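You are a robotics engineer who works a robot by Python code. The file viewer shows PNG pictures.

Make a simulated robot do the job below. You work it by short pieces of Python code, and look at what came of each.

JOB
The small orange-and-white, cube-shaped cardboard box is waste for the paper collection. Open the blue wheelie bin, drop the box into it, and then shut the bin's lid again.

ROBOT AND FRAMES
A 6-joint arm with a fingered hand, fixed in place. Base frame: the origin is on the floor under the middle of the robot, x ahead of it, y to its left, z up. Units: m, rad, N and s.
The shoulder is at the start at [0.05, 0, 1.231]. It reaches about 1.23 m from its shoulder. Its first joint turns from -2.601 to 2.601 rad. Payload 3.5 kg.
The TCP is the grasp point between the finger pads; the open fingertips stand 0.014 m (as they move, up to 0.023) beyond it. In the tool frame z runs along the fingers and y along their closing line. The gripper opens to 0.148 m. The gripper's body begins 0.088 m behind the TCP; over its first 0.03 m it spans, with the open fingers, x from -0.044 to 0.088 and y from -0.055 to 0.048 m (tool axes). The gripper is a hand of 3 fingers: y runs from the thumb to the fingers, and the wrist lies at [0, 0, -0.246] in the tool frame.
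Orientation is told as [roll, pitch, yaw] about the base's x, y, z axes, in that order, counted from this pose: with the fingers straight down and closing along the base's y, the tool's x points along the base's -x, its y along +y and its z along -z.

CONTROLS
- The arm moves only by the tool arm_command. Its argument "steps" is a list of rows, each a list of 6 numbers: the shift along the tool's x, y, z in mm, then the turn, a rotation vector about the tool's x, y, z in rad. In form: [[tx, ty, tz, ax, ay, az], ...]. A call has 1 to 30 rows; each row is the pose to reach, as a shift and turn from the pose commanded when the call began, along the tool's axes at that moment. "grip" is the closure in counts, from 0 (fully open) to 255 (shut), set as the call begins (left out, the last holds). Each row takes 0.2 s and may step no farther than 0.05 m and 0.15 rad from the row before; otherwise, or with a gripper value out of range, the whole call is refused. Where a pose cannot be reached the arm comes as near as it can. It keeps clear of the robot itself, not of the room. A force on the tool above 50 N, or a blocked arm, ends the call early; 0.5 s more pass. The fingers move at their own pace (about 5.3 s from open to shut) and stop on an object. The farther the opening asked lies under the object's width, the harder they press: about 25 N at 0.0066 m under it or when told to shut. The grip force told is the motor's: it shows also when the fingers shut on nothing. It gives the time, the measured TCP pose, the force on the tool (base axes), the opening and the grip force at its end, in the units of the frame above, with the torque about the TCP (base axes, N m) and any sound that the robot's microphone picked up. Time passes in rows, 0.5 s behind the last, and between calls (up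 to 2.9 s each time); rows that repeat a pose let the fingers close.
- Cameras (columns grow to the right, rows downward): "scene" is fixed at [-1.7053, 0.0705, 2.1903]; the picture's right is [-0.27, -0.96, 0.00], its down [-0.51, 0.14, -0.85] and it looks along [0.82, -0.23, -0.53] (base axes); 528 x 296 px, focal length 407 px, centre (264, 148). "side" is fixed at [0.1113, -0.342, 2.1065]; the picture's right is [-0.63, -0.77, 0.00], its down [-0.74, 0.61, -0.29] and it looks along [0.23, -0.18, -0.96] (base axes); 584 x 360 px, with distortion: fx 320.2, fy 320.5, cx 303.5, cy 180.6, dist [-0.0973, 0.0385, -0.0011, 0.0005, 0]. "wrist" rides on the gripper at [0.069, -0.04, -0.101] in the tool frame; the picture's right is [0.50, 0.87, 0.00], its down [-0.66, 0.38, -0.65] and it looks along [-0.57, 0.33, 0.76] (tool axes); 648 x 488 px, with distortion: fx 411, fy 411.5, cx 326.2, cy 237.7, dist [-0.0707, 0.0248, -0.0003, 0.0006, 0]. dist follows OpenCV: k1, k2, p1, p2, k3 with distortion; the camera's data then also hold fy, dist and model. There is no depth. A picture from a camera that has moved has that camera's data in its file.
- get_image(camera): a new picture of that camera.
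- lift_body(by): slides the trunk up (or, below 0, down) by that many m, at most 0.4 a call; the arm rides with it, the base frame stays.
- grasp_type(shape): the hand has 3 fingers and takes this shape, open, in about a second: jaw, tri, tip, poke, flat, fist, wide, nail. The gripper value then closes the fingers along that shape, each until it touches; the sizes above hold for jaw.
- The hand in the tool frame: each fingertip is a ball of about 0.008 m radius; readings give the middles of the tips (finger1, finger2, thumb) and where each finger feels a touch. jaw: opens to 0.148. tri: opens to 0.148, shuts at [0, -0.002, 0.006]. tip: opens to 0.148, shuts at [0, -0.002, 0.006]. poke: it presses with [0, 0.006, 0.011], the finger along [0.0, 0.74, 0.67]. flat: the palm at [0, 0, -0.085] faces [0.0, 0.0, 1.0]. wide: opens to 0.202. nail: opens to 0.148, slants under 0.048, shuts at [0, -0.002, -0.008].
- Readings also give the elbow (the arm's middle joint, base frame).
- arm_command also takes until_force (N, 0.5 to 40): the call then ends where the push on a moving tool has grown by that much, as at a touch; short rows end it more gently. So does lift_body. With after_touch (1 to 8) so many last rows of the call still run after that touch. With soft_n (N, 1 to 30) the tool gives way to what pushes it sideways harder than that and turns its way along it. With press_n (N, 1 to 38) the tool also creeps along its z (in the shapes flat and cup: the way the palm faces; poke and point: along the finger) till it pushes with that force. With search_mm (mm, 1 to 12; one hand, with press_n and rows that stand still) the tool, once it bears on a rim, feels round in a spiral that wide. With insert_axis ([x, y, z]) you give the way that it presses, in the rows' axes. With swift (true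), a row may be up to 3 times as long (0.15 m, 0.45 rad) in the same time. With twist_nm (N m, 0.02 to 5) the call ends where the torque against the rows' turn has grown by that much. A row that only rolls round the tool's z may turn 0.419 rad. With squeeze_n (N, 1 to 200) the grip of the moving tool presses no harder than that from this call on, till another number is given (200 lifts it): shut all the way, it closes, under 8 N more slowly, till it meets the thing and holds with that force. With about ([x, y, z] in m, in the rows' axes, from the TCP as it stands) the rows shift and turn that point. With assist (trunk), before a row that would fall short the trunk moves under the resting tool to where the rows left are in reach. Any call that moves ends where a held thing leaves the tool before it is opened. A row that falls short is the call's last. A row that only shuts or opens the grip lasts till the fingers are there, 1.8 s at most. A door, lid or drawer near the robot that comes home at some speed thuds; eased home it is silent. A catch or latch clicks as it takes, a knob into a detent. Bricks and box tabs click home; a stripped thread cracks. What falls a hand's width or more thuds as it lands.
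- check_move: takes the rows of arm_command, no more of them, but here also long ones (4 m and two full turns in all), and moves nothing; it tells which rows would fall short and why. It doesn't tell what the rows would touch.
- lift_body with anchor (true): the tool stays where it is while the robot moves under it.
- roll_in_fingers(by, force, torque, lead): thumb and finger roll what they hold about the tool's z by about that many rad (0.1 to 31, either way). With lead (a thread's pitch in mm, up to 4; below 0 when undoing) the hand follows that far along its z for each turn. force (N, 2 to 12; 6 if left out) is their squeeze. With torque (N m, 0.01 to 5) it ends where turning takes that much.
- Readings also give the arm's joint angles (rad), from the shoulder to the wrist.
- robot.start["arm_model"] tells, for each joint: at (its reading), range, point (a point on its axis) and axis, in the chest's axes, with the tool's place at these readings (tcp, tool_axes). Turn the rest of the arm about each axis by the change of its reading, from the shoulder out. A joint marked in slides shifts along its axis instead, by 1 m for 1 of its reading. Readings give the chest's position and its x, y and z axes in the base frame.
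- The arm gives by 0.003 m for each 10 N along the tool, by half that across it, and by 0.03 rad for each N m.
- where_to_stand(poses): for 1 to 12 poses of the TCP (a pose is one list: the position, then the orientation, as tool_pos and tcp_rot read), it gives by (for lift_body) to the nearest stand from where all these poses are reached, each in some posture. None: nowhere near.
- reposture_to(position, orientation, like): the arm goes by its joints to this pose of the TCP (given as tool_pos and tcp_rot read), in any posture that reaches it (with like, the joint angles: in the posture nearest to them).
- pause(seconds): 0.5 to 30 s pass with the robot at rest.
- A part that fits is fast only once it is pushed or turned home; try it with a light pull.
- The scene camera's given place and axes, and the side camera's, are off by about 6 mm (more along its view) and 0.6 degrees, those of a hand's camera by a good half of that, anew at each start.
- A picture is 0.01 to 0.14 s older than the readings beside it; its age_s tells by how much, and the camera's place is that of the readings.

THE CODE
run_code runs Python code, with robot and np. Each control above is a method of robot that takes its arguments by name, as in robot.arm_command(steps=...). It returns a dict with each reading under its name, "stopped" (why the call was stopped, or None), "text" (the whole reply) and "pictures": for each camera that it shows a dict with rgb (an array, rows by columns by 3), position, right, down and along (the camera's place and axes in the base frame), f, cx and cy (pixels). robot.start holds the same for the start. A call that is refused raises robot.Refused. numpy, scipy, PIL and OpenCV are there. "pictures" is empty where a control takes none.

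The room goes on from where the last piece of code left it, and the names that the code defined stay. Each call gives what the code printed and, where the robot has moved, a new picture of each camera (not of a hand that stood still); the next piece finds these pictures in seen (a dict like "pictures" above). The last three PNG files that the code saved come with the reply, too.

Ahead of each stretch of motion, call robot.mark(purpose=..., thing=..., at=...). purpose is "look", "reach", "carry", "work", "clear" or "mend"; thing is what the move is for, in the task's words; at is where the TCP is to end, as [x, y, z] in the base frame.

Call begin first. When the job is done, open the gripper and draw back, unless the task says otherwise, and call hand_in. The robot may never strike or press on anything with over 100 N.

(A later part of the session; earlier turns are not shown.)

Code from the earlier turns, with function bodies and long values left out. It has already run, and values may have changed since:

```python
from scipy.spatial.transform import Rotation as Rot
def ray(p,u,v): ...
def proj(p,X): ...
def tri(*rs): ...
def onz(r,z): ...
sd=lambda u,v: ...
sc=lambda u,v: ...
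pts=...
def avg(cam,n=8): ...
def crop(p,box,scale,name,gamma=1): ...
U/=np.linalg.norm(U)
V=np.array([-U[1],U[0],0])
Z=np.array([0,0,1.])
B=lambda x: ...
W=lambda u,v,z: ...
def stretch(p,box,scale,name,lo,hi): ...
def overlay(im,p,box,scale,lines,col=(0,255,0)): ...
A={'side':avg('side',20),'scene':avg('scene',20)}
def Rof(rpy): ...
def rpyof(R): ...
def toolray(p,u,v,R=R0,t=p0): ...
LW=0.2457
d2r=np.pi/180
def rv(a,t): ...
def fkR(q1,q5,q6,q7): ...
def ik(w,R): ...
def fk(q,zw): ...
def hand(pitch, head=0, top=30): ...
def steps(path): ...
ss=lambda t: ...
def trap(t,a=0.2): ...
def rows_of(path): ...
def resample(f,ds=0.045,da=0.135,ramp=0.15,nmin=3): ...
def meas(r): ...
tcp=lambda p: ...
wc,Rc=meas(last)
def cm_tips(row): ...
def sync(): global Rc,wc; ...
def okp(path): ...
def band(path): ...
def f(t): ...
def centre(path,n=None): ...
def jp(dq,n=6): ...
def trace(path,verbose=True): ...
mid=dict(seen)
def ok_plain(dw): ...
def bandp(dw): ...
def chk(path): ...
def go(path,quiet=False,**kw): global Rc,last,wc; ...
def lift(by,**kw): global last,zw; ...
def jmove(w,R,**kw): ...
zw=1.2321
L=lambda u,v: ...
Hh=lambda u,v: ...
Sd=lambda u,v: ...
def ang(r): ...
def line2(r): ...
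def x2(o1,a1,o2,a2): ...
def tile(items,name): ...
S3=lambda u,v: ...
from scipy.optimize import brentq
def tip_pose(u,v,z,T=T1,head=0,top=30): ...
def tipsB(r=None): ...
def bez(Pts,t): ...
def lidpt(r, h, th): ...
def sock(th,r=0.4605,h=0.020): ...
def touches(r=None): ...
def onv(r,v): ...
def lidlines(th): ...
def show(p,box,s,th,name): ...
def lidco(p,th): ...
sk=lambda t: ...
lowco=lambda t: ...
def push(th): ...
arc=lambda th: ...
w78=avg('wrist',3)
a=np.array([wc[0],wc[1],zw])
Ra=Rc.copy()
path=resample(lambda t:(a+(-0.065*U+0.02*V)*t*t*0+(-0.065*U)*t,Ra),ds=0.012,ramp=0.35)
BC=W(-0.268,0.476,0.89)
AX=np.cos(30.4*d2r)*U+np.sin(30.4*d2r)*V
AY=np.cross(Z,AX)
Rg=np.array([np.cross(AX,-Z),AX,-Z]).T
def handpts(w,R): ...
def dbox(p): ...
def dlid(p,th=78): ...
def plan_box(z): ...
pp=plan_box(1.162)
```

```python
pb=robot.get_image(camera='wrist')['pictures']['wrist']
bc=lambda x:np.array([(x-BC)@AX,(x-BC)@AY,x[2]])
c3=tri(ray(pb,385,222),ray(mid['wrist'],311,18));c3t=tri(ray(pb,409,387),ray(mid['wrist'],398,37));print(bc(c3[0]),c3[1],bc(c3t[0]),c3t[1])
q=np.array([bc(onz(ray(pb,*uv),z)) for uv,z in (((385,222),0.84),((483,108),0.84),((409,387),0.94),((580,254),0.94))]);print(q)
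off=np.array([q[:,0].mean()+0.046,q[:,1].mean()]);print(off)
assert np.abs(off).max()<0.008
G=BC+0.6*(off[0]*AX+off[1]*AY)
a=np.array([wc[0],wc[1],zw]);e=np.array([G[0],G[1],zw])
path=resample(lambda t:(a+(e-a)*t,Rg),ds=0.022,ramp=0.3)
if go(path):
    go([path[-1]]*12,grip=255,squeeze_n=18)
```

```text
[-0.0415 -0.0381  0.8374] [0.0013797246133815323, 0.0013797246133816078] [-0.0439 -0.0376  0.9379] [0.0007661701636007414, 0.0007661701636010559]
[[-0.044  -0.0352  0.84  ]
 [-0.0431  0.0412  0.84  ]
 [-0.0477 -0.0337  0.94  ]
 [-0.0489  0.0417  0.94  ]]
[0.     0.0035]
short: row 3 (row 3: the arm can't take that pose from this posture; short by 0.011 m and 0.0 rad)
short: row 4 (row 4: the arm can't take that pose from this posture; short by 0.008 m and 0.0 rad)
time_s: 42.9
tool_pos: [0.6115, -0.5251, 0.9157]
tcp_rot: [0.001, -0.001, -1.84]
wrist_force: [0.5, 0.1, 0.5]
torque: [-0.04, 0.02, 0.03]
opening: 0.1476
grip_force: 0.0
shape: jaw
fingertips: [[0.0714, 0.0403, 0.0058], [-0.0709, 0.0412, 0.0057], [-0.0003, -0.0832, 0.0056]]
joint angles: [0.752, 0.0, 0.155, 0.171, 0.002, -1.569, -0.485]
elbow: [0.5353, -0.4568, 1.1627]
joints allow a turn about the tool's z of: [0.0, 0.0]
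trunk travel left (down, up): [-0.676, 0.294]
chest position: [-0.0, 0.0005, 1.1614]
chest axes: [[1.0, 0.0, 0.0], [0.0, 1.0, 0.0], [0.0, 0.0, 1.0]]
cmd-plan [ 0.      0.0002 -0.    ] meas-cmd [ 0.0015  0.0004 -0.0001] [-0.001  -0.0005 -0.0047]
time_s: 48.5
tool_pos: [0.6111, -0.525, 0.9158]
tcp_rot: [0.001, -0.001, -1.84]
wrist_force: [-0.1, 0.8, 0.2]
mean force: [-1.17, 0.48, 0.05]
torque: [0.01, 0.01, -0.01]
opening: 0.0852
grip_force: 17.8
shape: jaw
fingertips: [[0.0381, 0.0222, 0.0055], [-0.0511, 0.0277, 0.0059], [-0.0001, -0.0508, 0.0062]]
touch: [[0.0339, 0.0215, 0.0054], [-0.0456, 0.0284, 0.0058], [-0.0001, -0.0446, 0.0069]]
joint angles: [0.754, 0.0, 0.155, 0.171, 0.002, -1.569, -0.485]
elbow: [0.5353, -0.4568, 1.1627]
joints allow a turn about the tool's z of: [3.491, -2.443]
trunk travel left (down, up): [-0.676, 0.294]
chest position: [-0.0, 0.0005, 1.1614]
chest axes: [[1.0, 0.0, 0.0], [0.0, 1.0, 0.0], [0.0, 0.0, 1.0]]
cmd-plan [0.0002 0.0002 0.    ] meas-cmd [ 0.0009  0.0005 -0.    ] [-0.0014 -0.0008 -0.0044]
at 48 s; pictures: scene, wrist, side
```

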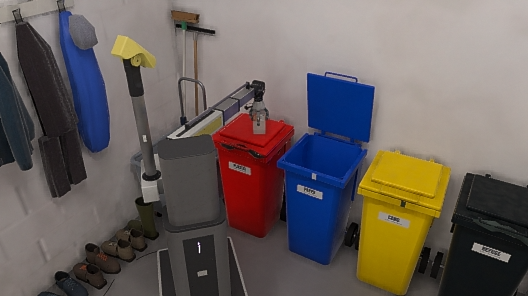

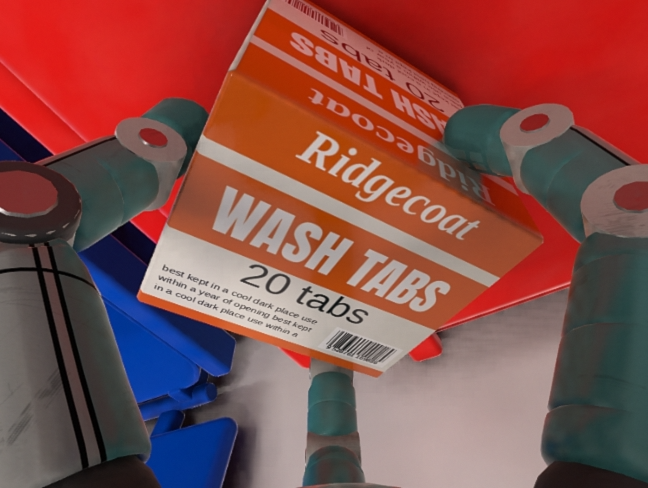

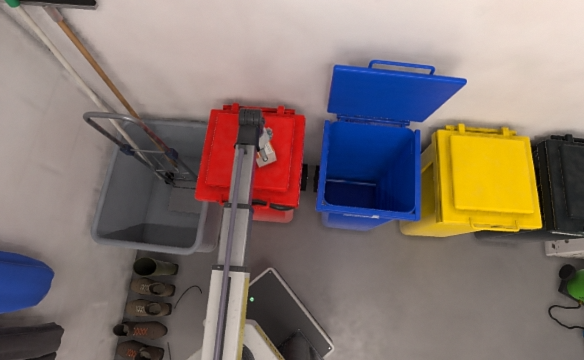

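```python
robot.mark(purpose='carry',thing='small orange-and-white cardboard box',at=[float(x) for x in W(-0.265,0.015,0.951)])
ok=lift(0.035)
if ok and all(t is not None for t in last.get('touch',[None])) and abs(last['opening']-0.085)<0.006:
    qa=ik(wc,Rc);e=W(-0.265,0.015,zw);qb=qa.copy();qb[:2]=ik(e,Rc)[:2]
    path=resample(lambda t:fk(qa+(qb-qa)*t,zw),ds=0.04,ramp=0.3);path+=path[-1:]*2
    go(path);print(tipsB())
```

```text
time_s: 49.5
tool_pos: [0.6103, -0.5257, 0.9513]
tcp_rot: [0.001, 0.001, -1.84]
wrist_force: [-0.2, 0.2, -5.8]
torque: [0.06, 0.01, -0.01]
opening: 0.0847
grip_force: 18.7
shape: jaw
fingertips: [[0.0388, 0.0232, 0.006], [-0.0511, 0.0277, 0.0059], [-0.0001, -0.0493, 0.0064]]
touch: [[0.0341, 0.0231, 0.0059], [-0.0455, 0.0282, 0.006], [0.0006, -0.0446, 0.0057]]
joint angles: [0.754, 0.0, 0.157, 0.171, 0.002, -1.569, -0.485]
elbow: [0.5375, -0.4599, 1.1986]
trunk travel left (down, up): [-0.711, 0.259]
chest position: [0.0011, 0.0003, 1.1975]
chest axes: [[1.0, 0.0, -0.0003], [0.0, 1.0, 0.0003], [0.0003, -0.0003, 1.0]]
wc [ 0.61   -0.525   1.1964] meas-cmd [ 0.     -0.0009  0.0006] [ 0.0006 -0.0012 -0.0044]
time_s: 53.4
tool_pos: [0.2828, -0.8531, 0.9511]
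tcp_rot: [-0.003, -0.003, -2.385]
wrist_force: [-0.1, 0.1, -4.1]
mean force: [-0.1, 0.16, -4.82]
torque: [0.05, -0.01, -0.01]
opening: 0.0843
grip_force: 18.1
shape: jaw
fingertips: [[0.0388, 0.0232, 0.006], [-0.0504, 0.0296, 0.0058], [0.0001, -0.0482, 0.0062]]
touch: [[0.0349, 0.0234, 0.006], [-0.0446, 0.0297, 0.0061], [0.0004, -0.0426, 0.0063]]
joint angles: [1.304, 0.0, 0.215, 0.229, -0.007, -1.571, -0.49]
elbow: [0.2566, -0.7557, 1.1985]
joints allow a turn about the tool's z of: [0.0, 0.0]
trunk travel left (down, up): [-0.711, 0.259]
chest position: [0.0009, 0.0002, 1.1979]
chest axes: [[1.0, 0.0, -0.0002], [0.0, 1.0, 0.0005], [0.0002, -0.0005, 1.0]]
cmd-plan [ 0.0002  0.     -0.0002] meas-cmd [ 0.0015 -0.0009 -0.0007] [0.0001 0.0039 0.0022]
[[-0.2401  0.0532  0.9449]
 [-0.2354 -0.0361  0.9454]
 [-0.3122  0.0158  0.945 ]]
at 53 s; pictures: scene, wrist, side
```

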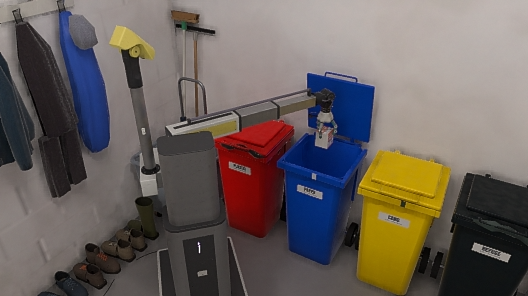

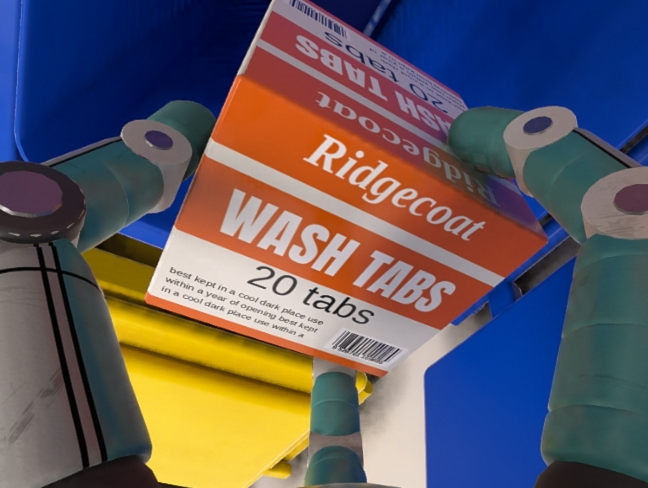

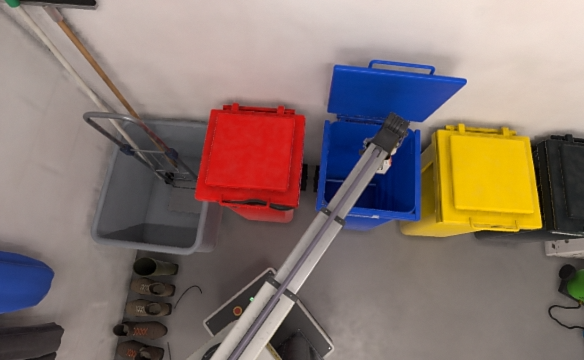

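```python
pw=robot.get_image(camera='wrist')['pictures']['wrist']
w,R=meas(last)
for nm,uv in {'j3':(158,141),'j2':(27,193)}.items():
    o,d=toolray(pw,*uv,R,np.array(last['tool_pos']));print(nm,o+d*(0.0095-o[0])/d[0])
robot.mark(purpose='clear',thing='small orange-and-white cardboard box',at=tcp((wc,Rc)))
last=robot.arm_command(steps=[[0,0,0,0,0,0]],grip=45);print(last['text']);sync()
crop(avg('wrist',4),(0,0,648,488),2,'a.png',0.55)
crop(avg('side',4),(290,40,490,240),5,'b.png',0.6)
```

```text
j3 [ 0.0095 -0.0529 -0.0134]
j2 [ 0.0095 -0.0664 -0.0446]
time_s: 55.5
tool_pos: [0.2828, -0.8528, 0.9511]
tcp_rot: [0.007, -0.002, -2.384]
wrist_force: [-0.4, 0.3, -0.2]
mean force: [0.1, -0.07, -0.78]
torque: [0.03, 0.01, 0.01]
opening: 0.1242
grip_force: 0.0
shape: jaw
fingertips: [[0.0594, 0.0343, 0.0063], [-0.0622, 0.0351, 0.0057], [0.0003, -0.069, 0.0062]]
joint angles: [1.304, 0.0, 0.215, 0.229, 0.002, -1.566, -0.49]
elbow: [0.2541, -0.754, 1.2]
joints allow a turn about the tool's z of: [0.0, 0.0]
trunk travel left (down, up): [-0.711, 0.259]
chest position: [0.0002, 0.0004, 1.1958]
chest axes: [[1.0, 0.0, 0.0], [0.0, 1.0, 0.0001], [0.0, -0.0001, 1.0]]
heard: thud
at 55 s; pictures: scene, wrist, side, a.png, b.png
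```

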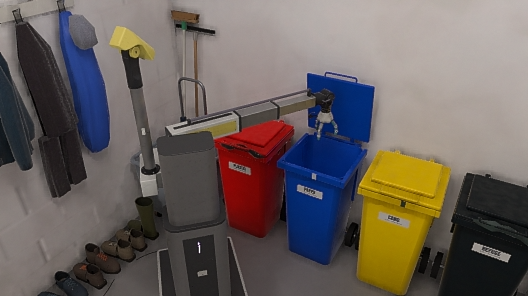

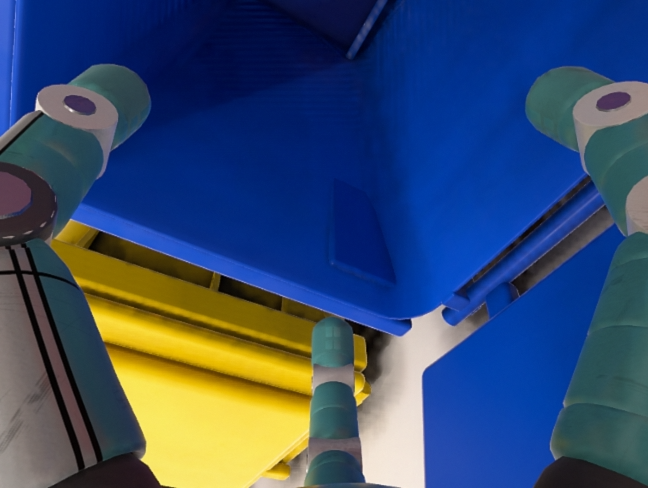

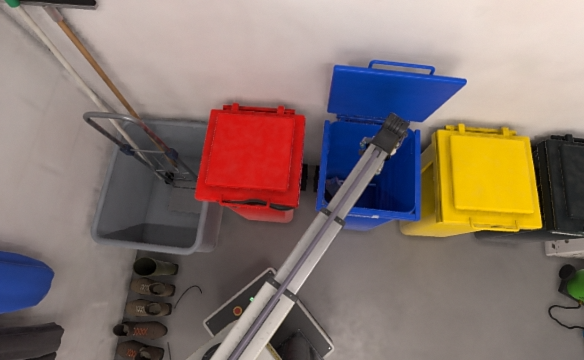

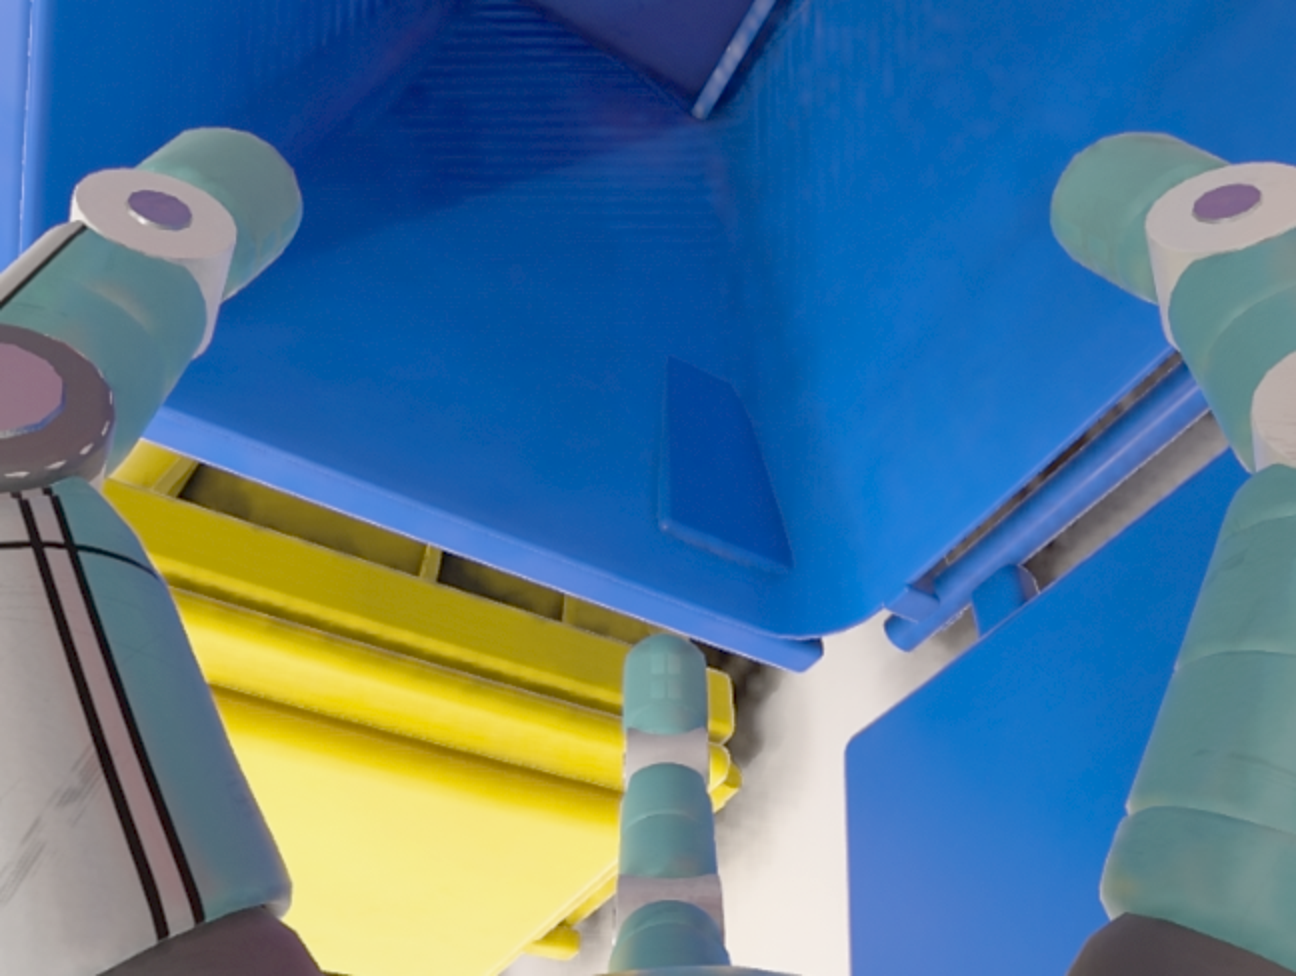

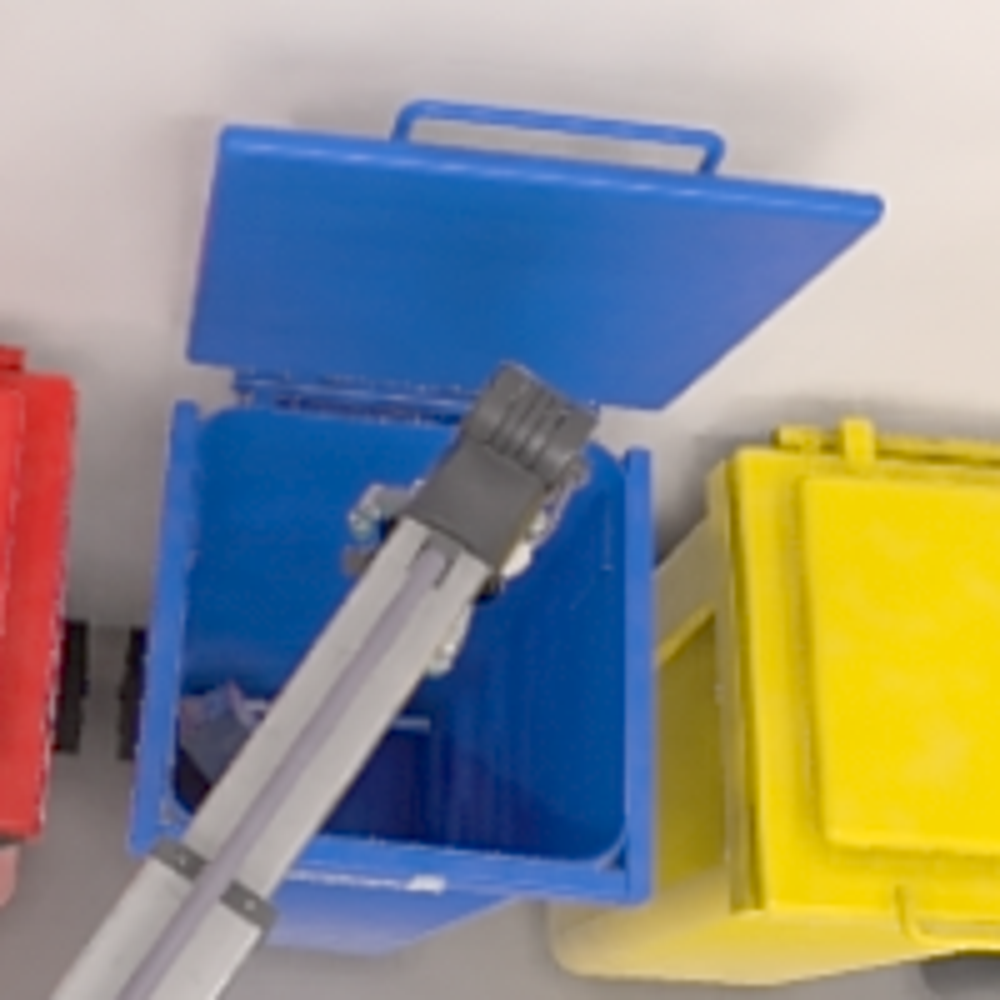

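```python
zw=last['chest position'][2]+0.0004;print(wc,zw,meas(last)[0])
sn=avg('side',6)
x,e=tri(ray(w78,548,261),ray(sn,290+879/5-.5,40+216/5-.5));print('lid TR under corner',B(x),e,lidco(B(x),78))
for p in ((400,486),(470,380),(535,283)): q=B(onv(ray(w78,*p),-0.205));print(q,lidco(q,78))
for z in (1.225,1.235): print('TL',B(onz(ray(sn,290+219/5-.5,40+138/5-.5),z)),'TR',B(onz(ray(sn,290+884/5-.5,40+207/5-.5),z)))
print('raised left',[B(onz(ray(A['side'],305+a/9-.5,100+b/9-.5),0.83)) for a,b in ((226,800),(268,230))],'lid left',[B(onz(ray(A['side'],305+a/9-.5,100+b/9-.5),0.803)) for a,b in ((106,950),(190,200))])
def fing(rt):
    return [(rt,0.006,0.008),(np.interp(rt,[0.048,0.082],[0.053,0.0777]),-0.014,0.010),(0.066,-0.045,0.012),(0.038,-0.09,0.012)]
def handballs(w,R,rt):
    out=[]
    for a in (30,150,-90):
        e=np.array([np.cos(a*d2r),np.sin(a*d2r),0]);F=np.array(fing(rt));o=[]
        for t in np.linspace(0,3,13):
            r,z,rad=[np.interp(t,range(4),F[:,k]) for k in range(3)];o.append(list(B(w+R@(e*r+[0,0,LW+z])))+[rad])
        out.append(np.array(o))
    out.append(np.array([list(B(w+R@np.array([0,0,z])))+[0.05] for z in (0,0.05,0.1,0.125)]+[list(B(w+R@np.array([0.072,-0.042,LW-0.105])))+[0.02]]))
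    return out
def sdbox(p,c,h):
    q=np.abs(p-c)-h;return np.linalg.norm(np.maximum(q,0))+min(q.max(),0)
def dl(balls,th):
    d=[]
    for b in balls:
        p=np.array(list(lidco(b,th))+[b[1]]);d.append((sdbox(p,np.array([0.238,0.014,0.01]),np.array([0.212,0.013,0.217]))-b[3],sdbox(p,np.array([0.225,0.04,0.01]),np.array([0.168,0.013,0.17]))-b[3]))
    return np.min(d,0)
def dred(balls): return min(min(sdbox(b[:3],np.array([-0.255,0.525,0.4]),np.array([0.215,0.22,0.415])),sdbox(b[:3],np.array([-0.24,0.525,0.4]),np.array([0.17,0.175,0.44])))-b[3] for b in balls)
def side_R(pitch,head,th):
    h=np.cos(head*d2r)*U+np.sin(head*d2r)*V
    z=np.cos(pitch*d2r)*h+np.sin(pitch*d2r)*Z;up=-np.sin(pitch*d2r)*h+np.cos(pitch*d2r)*Z;lf=np.cross(Z,h)
    roll=np.interp(th,[15,78],[8,74])*d2r
    e=np.cos(roll)*up+np.sin(roll)*lf
    return np.array([e,np.cross(z,e),z]).T@rv(Z,-150*d2r)
RT=0.055;TH=np.array([-0.866*RT,0.5*RT,LW+0.006])
def hookpose(th,h=0.038,v=0.206,r=0.405):
    head=np.interp(th,[15,78],[-88,-68]);p=lidpt(r,h,th)
    pt=brentq(lambda a:(side_R(a,head,th)@TH)[2]+zw-p[1],-101,40);R=side_R(pt,head,th)
    return W(p[0],v,p[1])-R@TH,R
for th in (78,70,60,50,40,30,24,20,18,17,16.7):
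    w,R=hookpose(th);hb=handballs(w,R,RT)
    print(th,'pitch',round(np.degrees(np.arctan2(R[2,2],-R[:,2]@V))),ik(w,R).round(2),[dl(b,th).round(3) for b in hb],'red',round(min(dred(b) for b in hb),3),'umax',round(max((b[:,0]+b[:,3]).max() for b in hb),3))
w,R=hookpose(16.7);tip=B(w+R@TH);dz=tip[2]-0.823;hb=handballs(w-Z*dz,R,RT);print(dz,[b[0] for b in hb[:3]],[dl(b,0).round(3) for b in hb],[dred(b) for b in hb])
for v in (0.3,0.26,0.23,0.206):
    hb=handballs(*hookpose(78,0.053,v),RT);print(v,[dl(b,78).round(3) for b in hb])
```

```text
[ 0.2822 -0.8521  1.1975] 1.1962 [ 0.282  -0.8512  1.1968]
lid TR under corner [-0.1046 -0.2054  1.239 ] [0.001650331647581443, 0.001650331647581342] [0.4593 0.0081]
[-0.0707 -0.205   1.0357] [ 0.2535 -0.001 ]
[-0.0852 -0.205   1.122 ] [0.3409 0.0028]
[-0.1029 -0.205   1.2145] [0.435  0.0046]
TL [-0.087  0.224  1.225] TR [-0.085  -0.2159  1.225 ]
TL [-0.0945  0.2243  1.235 ] TR [-0.0925 -0.2106  1.235 ]
raised left [array([-0.3847,  0.181 ,  0.83  ]), array([-0.0937,  0.1845,  0.83  ])] lid left [array([-0.4547,  0.2286,  0.803 ]), array([-0.0675,  0.2235,  0.803 ])]
78 pitch -5 [ 0.83  0.83 -1.49 -1.16 -0.8 ] [array([0.031, 0.057]), array([-0.003,  0.021]), array([0.033, 0.077]), array([0.047, 0.103])] red 0.289 umax -0.056
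70 pitch -9 [ 0.82  0.79 -1.41 -1.21 -0.68] [array([0.034, 0.062]), array([-0.001,  0.021]), array([0.035, 0.078]), array([0.047, 0.106])] red 0.269 umax -0.112
60 pitch -16 [ 0.81  0.74 -1.28 -1.28 -0.52] [array([0.036, 0.071]), array([0.002, 0.021]), array([0.038, 0.081]), array([0.046, 0.11 ])] red 0.24 umax -0.179
50 pitch -26 [ 0.81  0.7  -1.11 -1.35 -0.36] [array([0.035, 0.082]), array([0.003, 0.021]), array([0.038, 0.085]), array([0.049, 0.114])] red 0.209 umax -0.238
40 pitch -38 [ 0.83  0.66 -0.9  -1.41 -0.2 ] [array([0.039, 0.092]), array([0.003, 0.021]), array([0.032, 0.091]), array([0.053, 0.117])] red 0.176 umax -0.291
30 pitch -54 [ 0.88  0.65 -0.63 -1.45 -0.05] [array([0.049, 0.101]), array([0.003, 0.021]), array([0.028, 0.1  ]), array([0.059, 0.112])] red 0.136 umax -0.333
24 pitch -66 [ 0.94  0.64 -0.41 -1.48  0.01] [array([0.057, 0.106]), array([0.003, 0.021]), array([0.03 , 0.106]), array([0.067, 0.106])] red 0.116 umax -0.341
20 pitch -77 [ 1.    0.65 -0.21 -1.51  0.03] [array([0.062, 0.109]), array([0.003, 0.021]), array([0.037, 0.11 ]), array([0.075, 0.1  ])] red 0.107 umax -0.344
18 pitch -86 [ 1.05  0.65 -0.07 -1.55  0.02] [array([0.063, 0.109]), array([0.003, 0.02 ]), array([0.042, 0.112]), array([0.08 , 0.096])] red 0.107 umax -0.345
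17 pitch -92 [ 1.1   0.66  0.03 -1.58  0.  ] [array([0.065, 0.109]), array([0.003, 0.018]), array([0.044, 0.114]), array([0.083, 0.092])] red 0.11 umax -0.345
16.7 pitch -95 [ 1.11  0.66  0.08 -1.6  -0.01] [array([0.066, 0.108]), array([0.003, 0.018]), array([0.044, 0.114]), array([0.085, 0.091])] red 0.113 umax -0.345
0.11777826534325542 [array([-0.3651,  0.2964,  0.8307,  0.008 ]), array([-0.394,  0.206,  0.823,  0.008]), array([-0.4581,  0.2762,  0.8293,  0.008 ])] [array([0.063, 0.107]), array([-0.  ,  0.01]), array([0.043, 0.098]), array([0.091, 0.082])] [np.float64(0.00985779289273905), np.float64(0.0913240193883022), np.float64(0.024177165468697907), np.float64(0.0878110655289592)]
0.3 [array([0.049, 0.103]), array([0.069, 0.113]), array([0.038, 0.104]), array([0.127, 0.181])]
0.26 [array([0.019, 0.069]), array([0.034, 0.073]), array([0.019, 0.078]), array([0.089, 0.143])]
0.23 [array([0.016, 0.05 ]), array([0.018, 0.043]), array([0.019, 0.067]), array([0.061, 0.116])]
0.206 [array([0.016, 0.042]), array([0.011, 0.021]), array([0.019, 0.066]), array([0.039, 0.095])]
at 55 s; pictures: none, as the robot has not moved
```

```python
we,Re=hookpose(78,0.055,0.25)
a=np.array([wc[0],wc[1],zw]);Ra=Rc.copy();dR=Rot.from_matrix(Ra.T@Re).as_rotvec();print(B(we),np.linalg.norm(dR))
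cp=[a,W(-0.33,0.35,zw),W(-0.29,0.53,zw),we]
def f(t): return bez(cp,t),Ra@Rot.from_rotvec(dR*ss(t/0.95)).as_matrix()
path=resample(f,0.042,0.13,0.22);print(len(path))
cl=[min(dl(b,78.5).min() for b in handballs(w,R,0.069 if i<6 else RT)) for i,(w,R) in enumerate(path)]
print(np.round(cl,3),min(min(dred(b) for b in handballs(w,R,0.069)) for w,R in path))
assert min(cl)>0.015
robot.mark(purpose='reach',thing="blue wheelie bin's lid",at=tcp(hookpose(78,0.055,0.206)))
go(path,grip=93);print(tipsB())
show(avg('side',4),(220,30,490,230),5,78,'b.png');show(avg('wrist',3),(0,0,648,488),2,78,'a.png')
```

```text
[-0.1909  0.464   1.1962] 1.836749770184161
23
[0.114 0.116 0.119 0.124 0.13  0.135 0.139 0.143 0.151 0.161 0.16  0.147
 0.133 0.116 0.099 0.083 0.062 0.036 0.023 0.026 0.025 0.021 0.017] 0.12957642115715634
time_s: 60.5
tool_pos: [0.5571, -0.8157, 1.1804]
tcp_rot: [-1.481, -0.804, -0.476]
wrist_force: [-0.9, -1.5, 0.4]
torque: [-0.01, 0.01, 0.02]
opening: 0.0941
grip_force: 0.0
shape: jaw
fingertips: [[0.0472, 0.0278, 0.0062], [-0.047, 0.028, 0.0062], [0.0002, -0.055, 0.0058]]
joint angles: [0.775, 0.0, 0.197, 0.209, -1.504, -1.21, -0.791]
elbow: [0.5839, -0.5213, 1.1954]
joints allow a turn about the tool's z of: [3.665, -2.094]
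trunk travel left (down, up): [-0.711, 0.259]
chest position: [0.0002, -0.0005, 1.1959]
chest axes: [[1.0, 0.0, 0.0], [0.0, 1.0, 0.0001], [0.0, -0.0001, 1.0]]
cmd-plan [-0.0001 -0.      0.0002] meas-cmd [ 0.0005 -0.     -0.0007] [-0.0016 -0.0027 -0.0002]
[[-0.1093  0.2295  1.1268]
 [-0.0471  0.2501  1.1945]
 [-0.1325  0.2144  1.2179]]
at 61 s; pictures: scene, wrist, side, b.png, a.png
```

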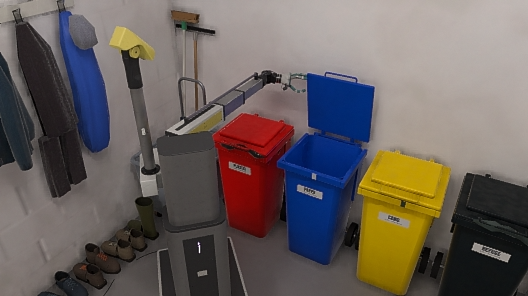

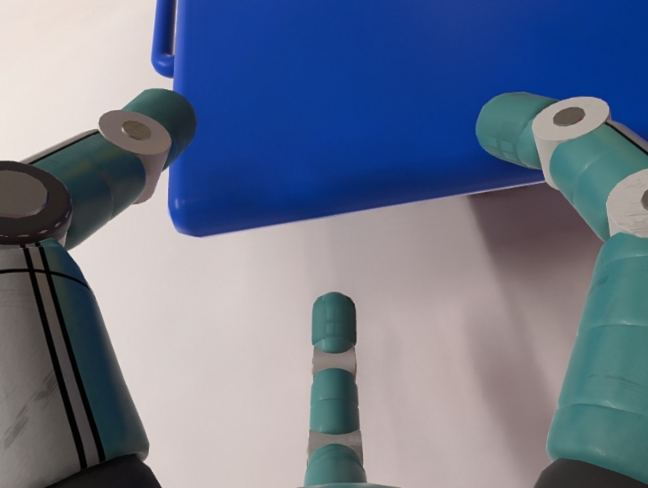

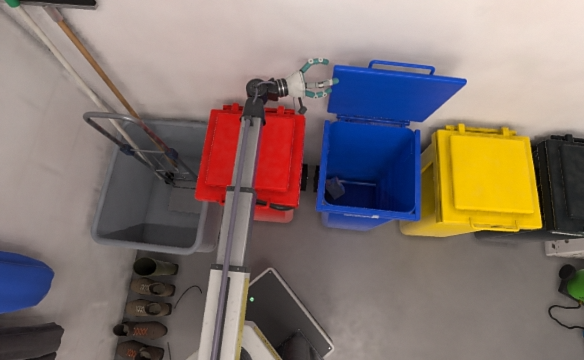

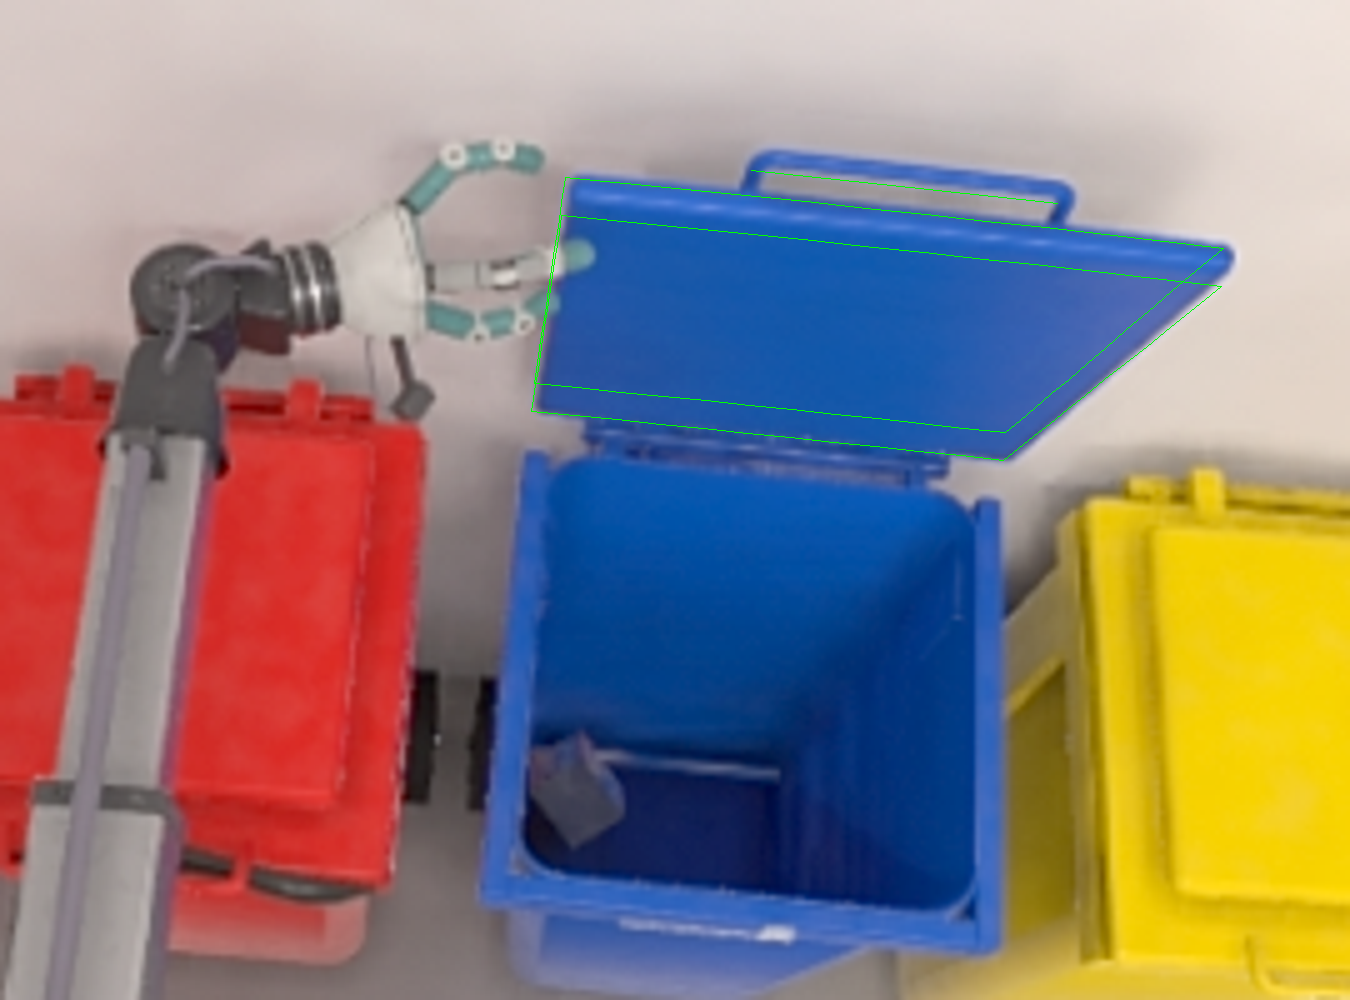

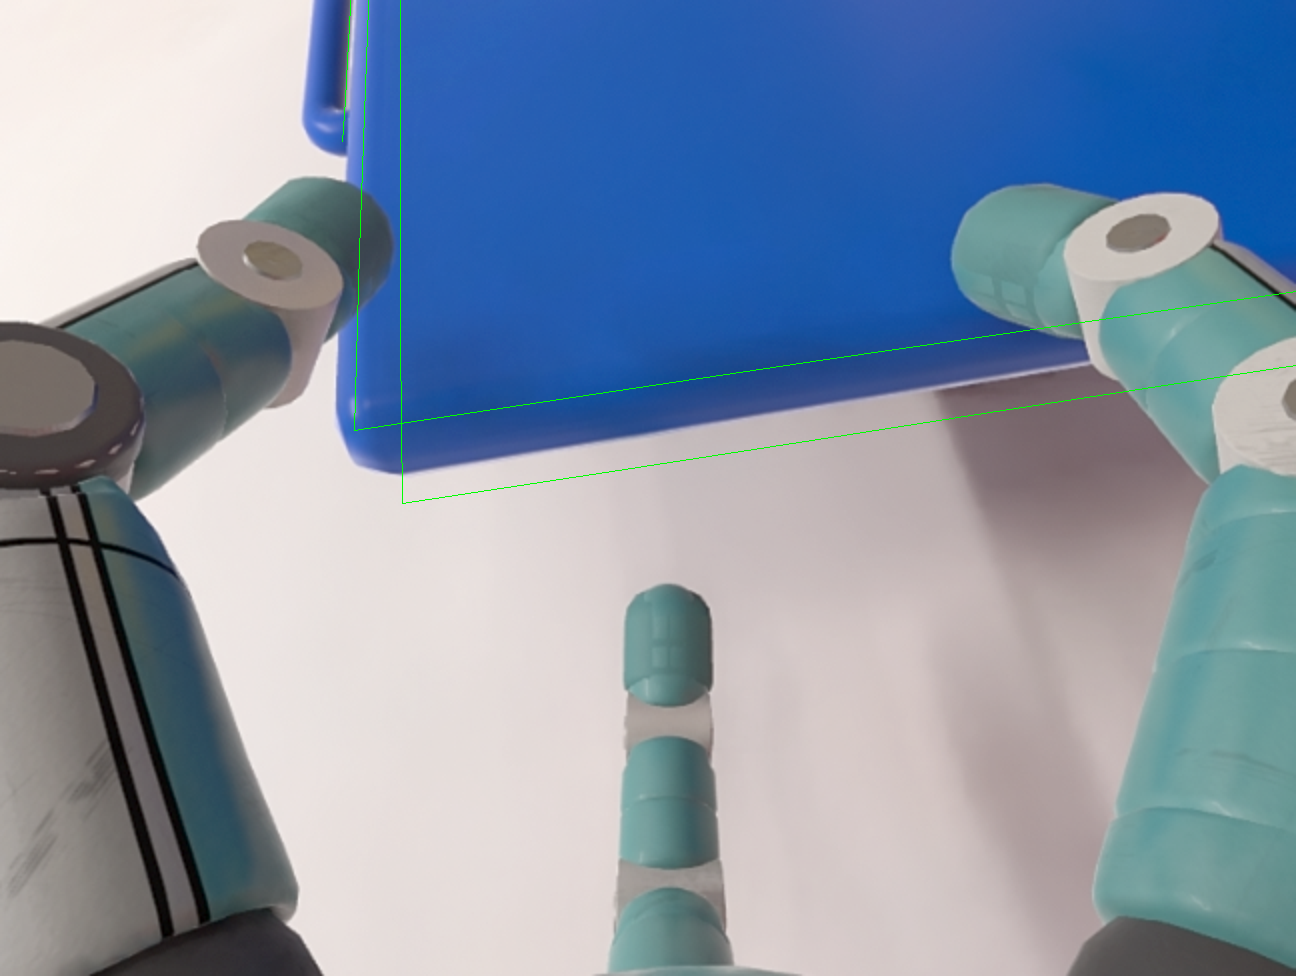

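```python
def f(t):
    if t<0.5:
        th,h,v=bez([[78,0.055,0.25],[78,0.055,0.204],[78,0.052,0.204],[77,0.040,0.204]],t*2)
    else: th,h,v=77-(t-0.5)*2*17,0.040-0.002*(t-0.5)*2,0.204
    return hookpose(th,h,v)
path=resample(f,0.017,0.07,0.15);path+=path[-1:]*2;print(len(path))
robot.mark(purpose='work',thing="blue wheelie bin's lid",at=[float(x) for x in W(-0.405,0.26,0.828)])
go(path);print(tipsB())
show(avg('side',4),(220,30,490,230),5,60,'b.png');show(avg('wrist',3),(0,0,648,488),2,60,'a.png')
```

```text
15
time_s: 63.6
tool_pos: [0.4395, -0.7422, 1.1295]
tcp_rot: [-0.979, -1.063, -1.037]
wrist_force: [-2.0, 1.2, -1.7]
mean force: [-1.17, 0.29, -0.85]
torque: [0.0, -0.06, -0.03]
opening: 0.0944
grip_force: 0.1
shape: jaw
fingertips: [[0.0472, 0.0278, 0.0062], [-0.0477, 0.0282, 0.006], [0.0002, -0.055, 0.0058]]
touch: [-, -, [-0.0065, -0.0526, 0.0069]]
joint angles: [0.815, 0.0, 0.143, 0.154, -1.283, -1.274, -0.52]
elbow: [0.486, -0.463, 1.1959]
joints allow a turn about the tool's z of: [3.491, -2.443]
trunk travel left (down, up): [-0.711, 0.259]
chest position: [0.0001, -0.0005, 1.1959]
chest axes: [[1.0, -0.0001, 0.0001], [0.0001, 1.0, 0.0001], [-0.0001, -0.0001, 1.0]]
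cmd-plan [ 0.     -0.0001  0.0001] meas-cmd [-0.0012 -0.     -0.0001] [-0.0043 -0.0042  0.0035]
[[-0.2308  0.2144  1.0754]
 [-0.1857  0.2037  1.1582]
 [-0.278   0.1788  1.1499]]
at 64 s; pictures: scene, wrist, side, b.png, a.png
```

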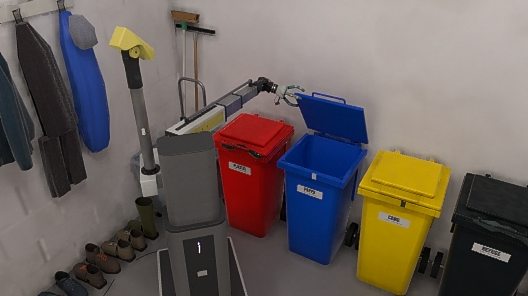

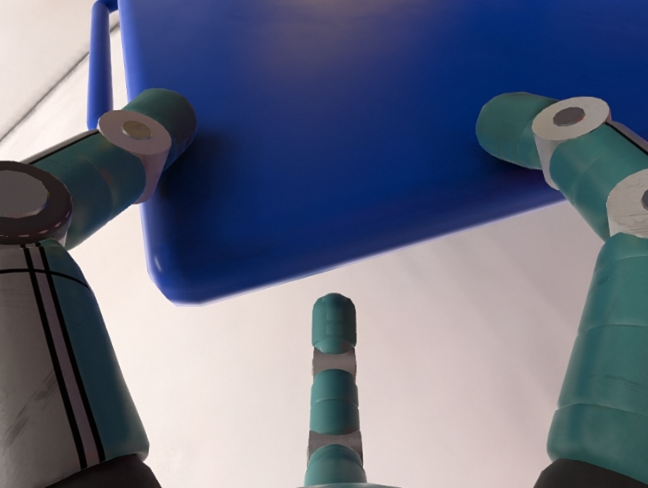

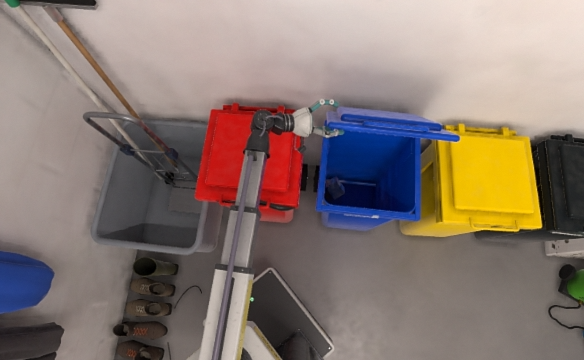

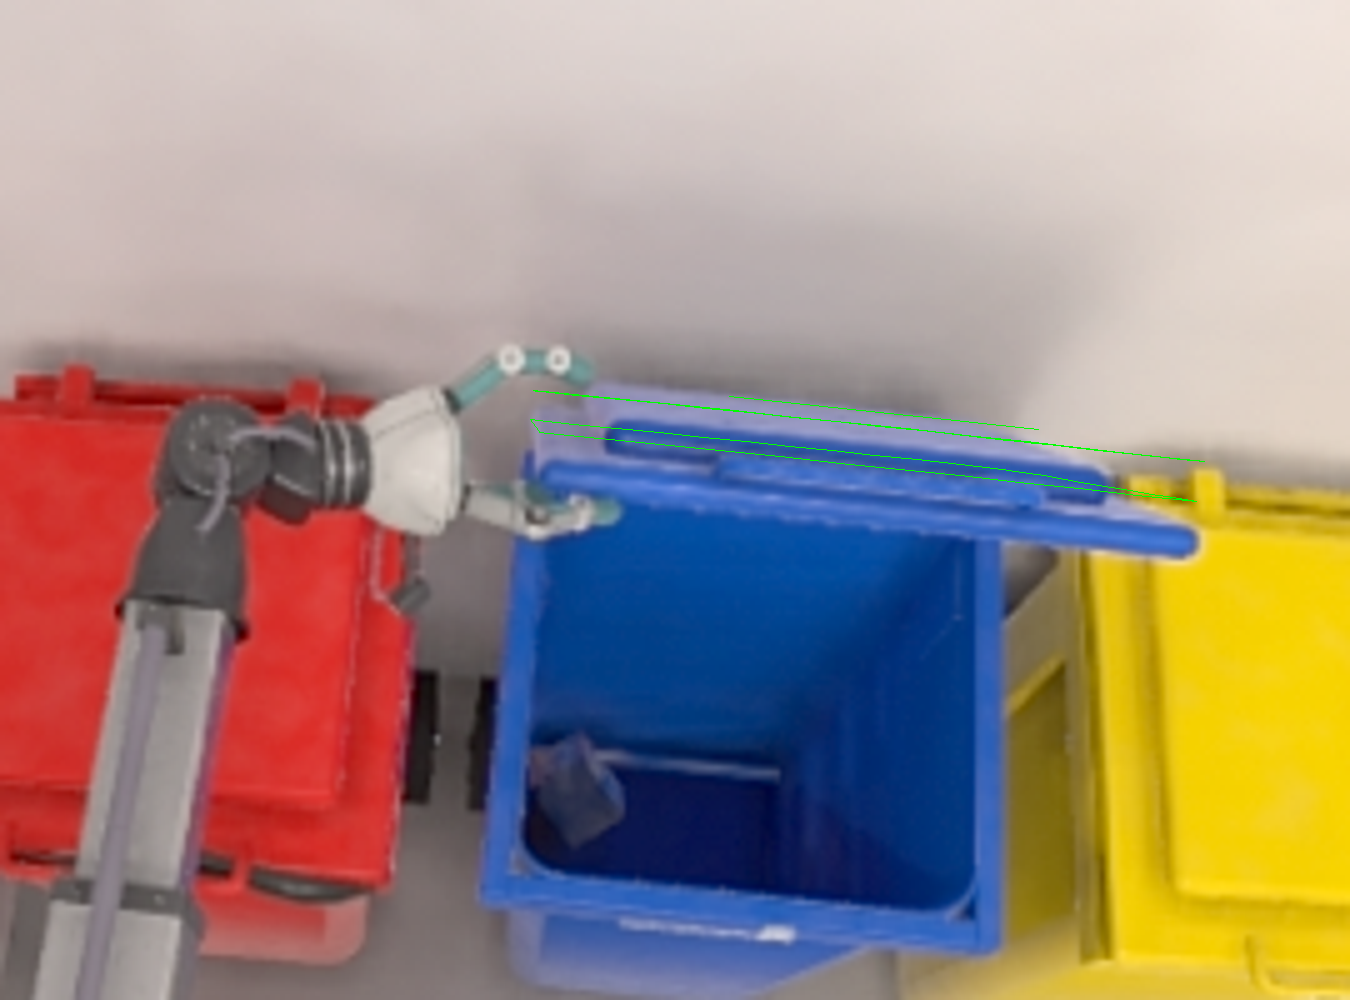

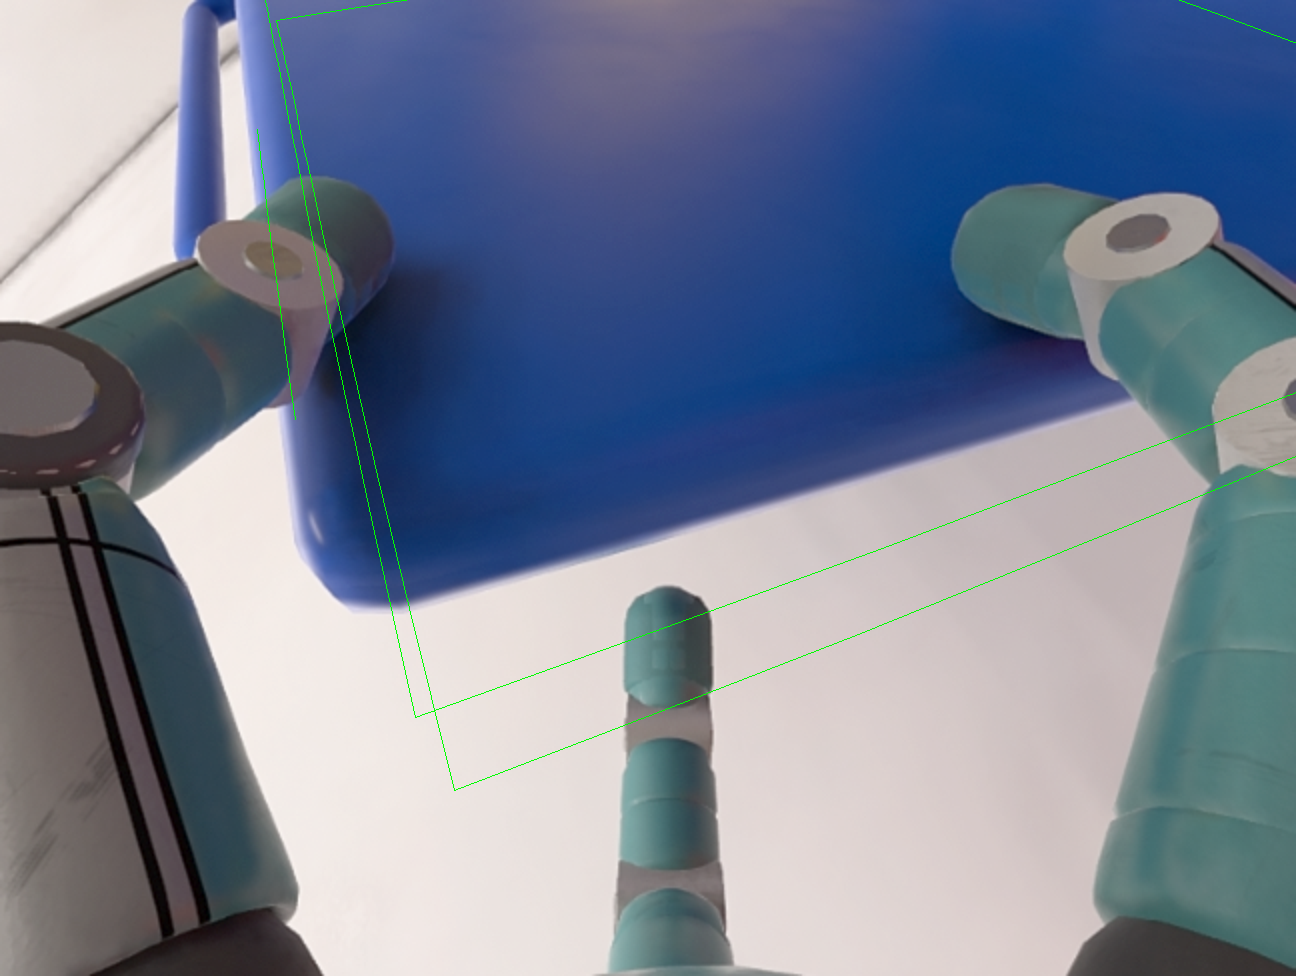

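```python
pw=avg('wrist',3);w,R=meas(last)
for nm,uv in {'j3':(136,130),'j2':(10,189)}.items():
    o,d=toolray(pw,*uv,R,np.array(last['tool_pos']));print(nm,o+d*(0.0095-o[0])/d[0],o+d*(0.008-o[0])/d[0])
HG=np.array([-0.018,0.801])
def lidlines(th):
    P3=lambda r,h,v:W(lidpt(r,h,th)[0],v,lidpt(r,h,th)[1])
    seg=lambda a,b:[a+(b-a)*t for t in np.linspace(0,1,20)]
    out=[]
    for h in (-0.012,0.013):
        c=[P3(0.025,h,0.227),P3(0.449,h,0.227),P3(0.449,h,-0.207),P3(0.025,h,-0.207)]
        out+=[seg(c[i],c[(i+1)%4]) for i in range(4)]
    out.append(seg(P3(0.466,0.0215,0.106),P3(0.466,0.0215,-0.087)))
    return out
show(avg('side',4),(220,30,490,230),5,55.9,'b.png');show(pw,(0,0,648,488),2,55.9,'a.png');show(sn,(290,40,490,240),5,80.2,'c.png')
print([B(onz(Sd(*uv),0.822)) for uv in ((327,345),(710,380))])
```

```text
j3 [ 0.0095 -0.0566 -0.0115] [ 0.008  -0.057  -0.0093]
j2 [ 0.0095 -0.067  -0.044 ] [ 0.008  -0.0677 -0.0426]
[array([-0.4778,  0.1078,  0.822 ]), array([-0.4756, -0.0891,  0.822 ])]
at 64 s; pictures: b.png, a.png, c.png
```

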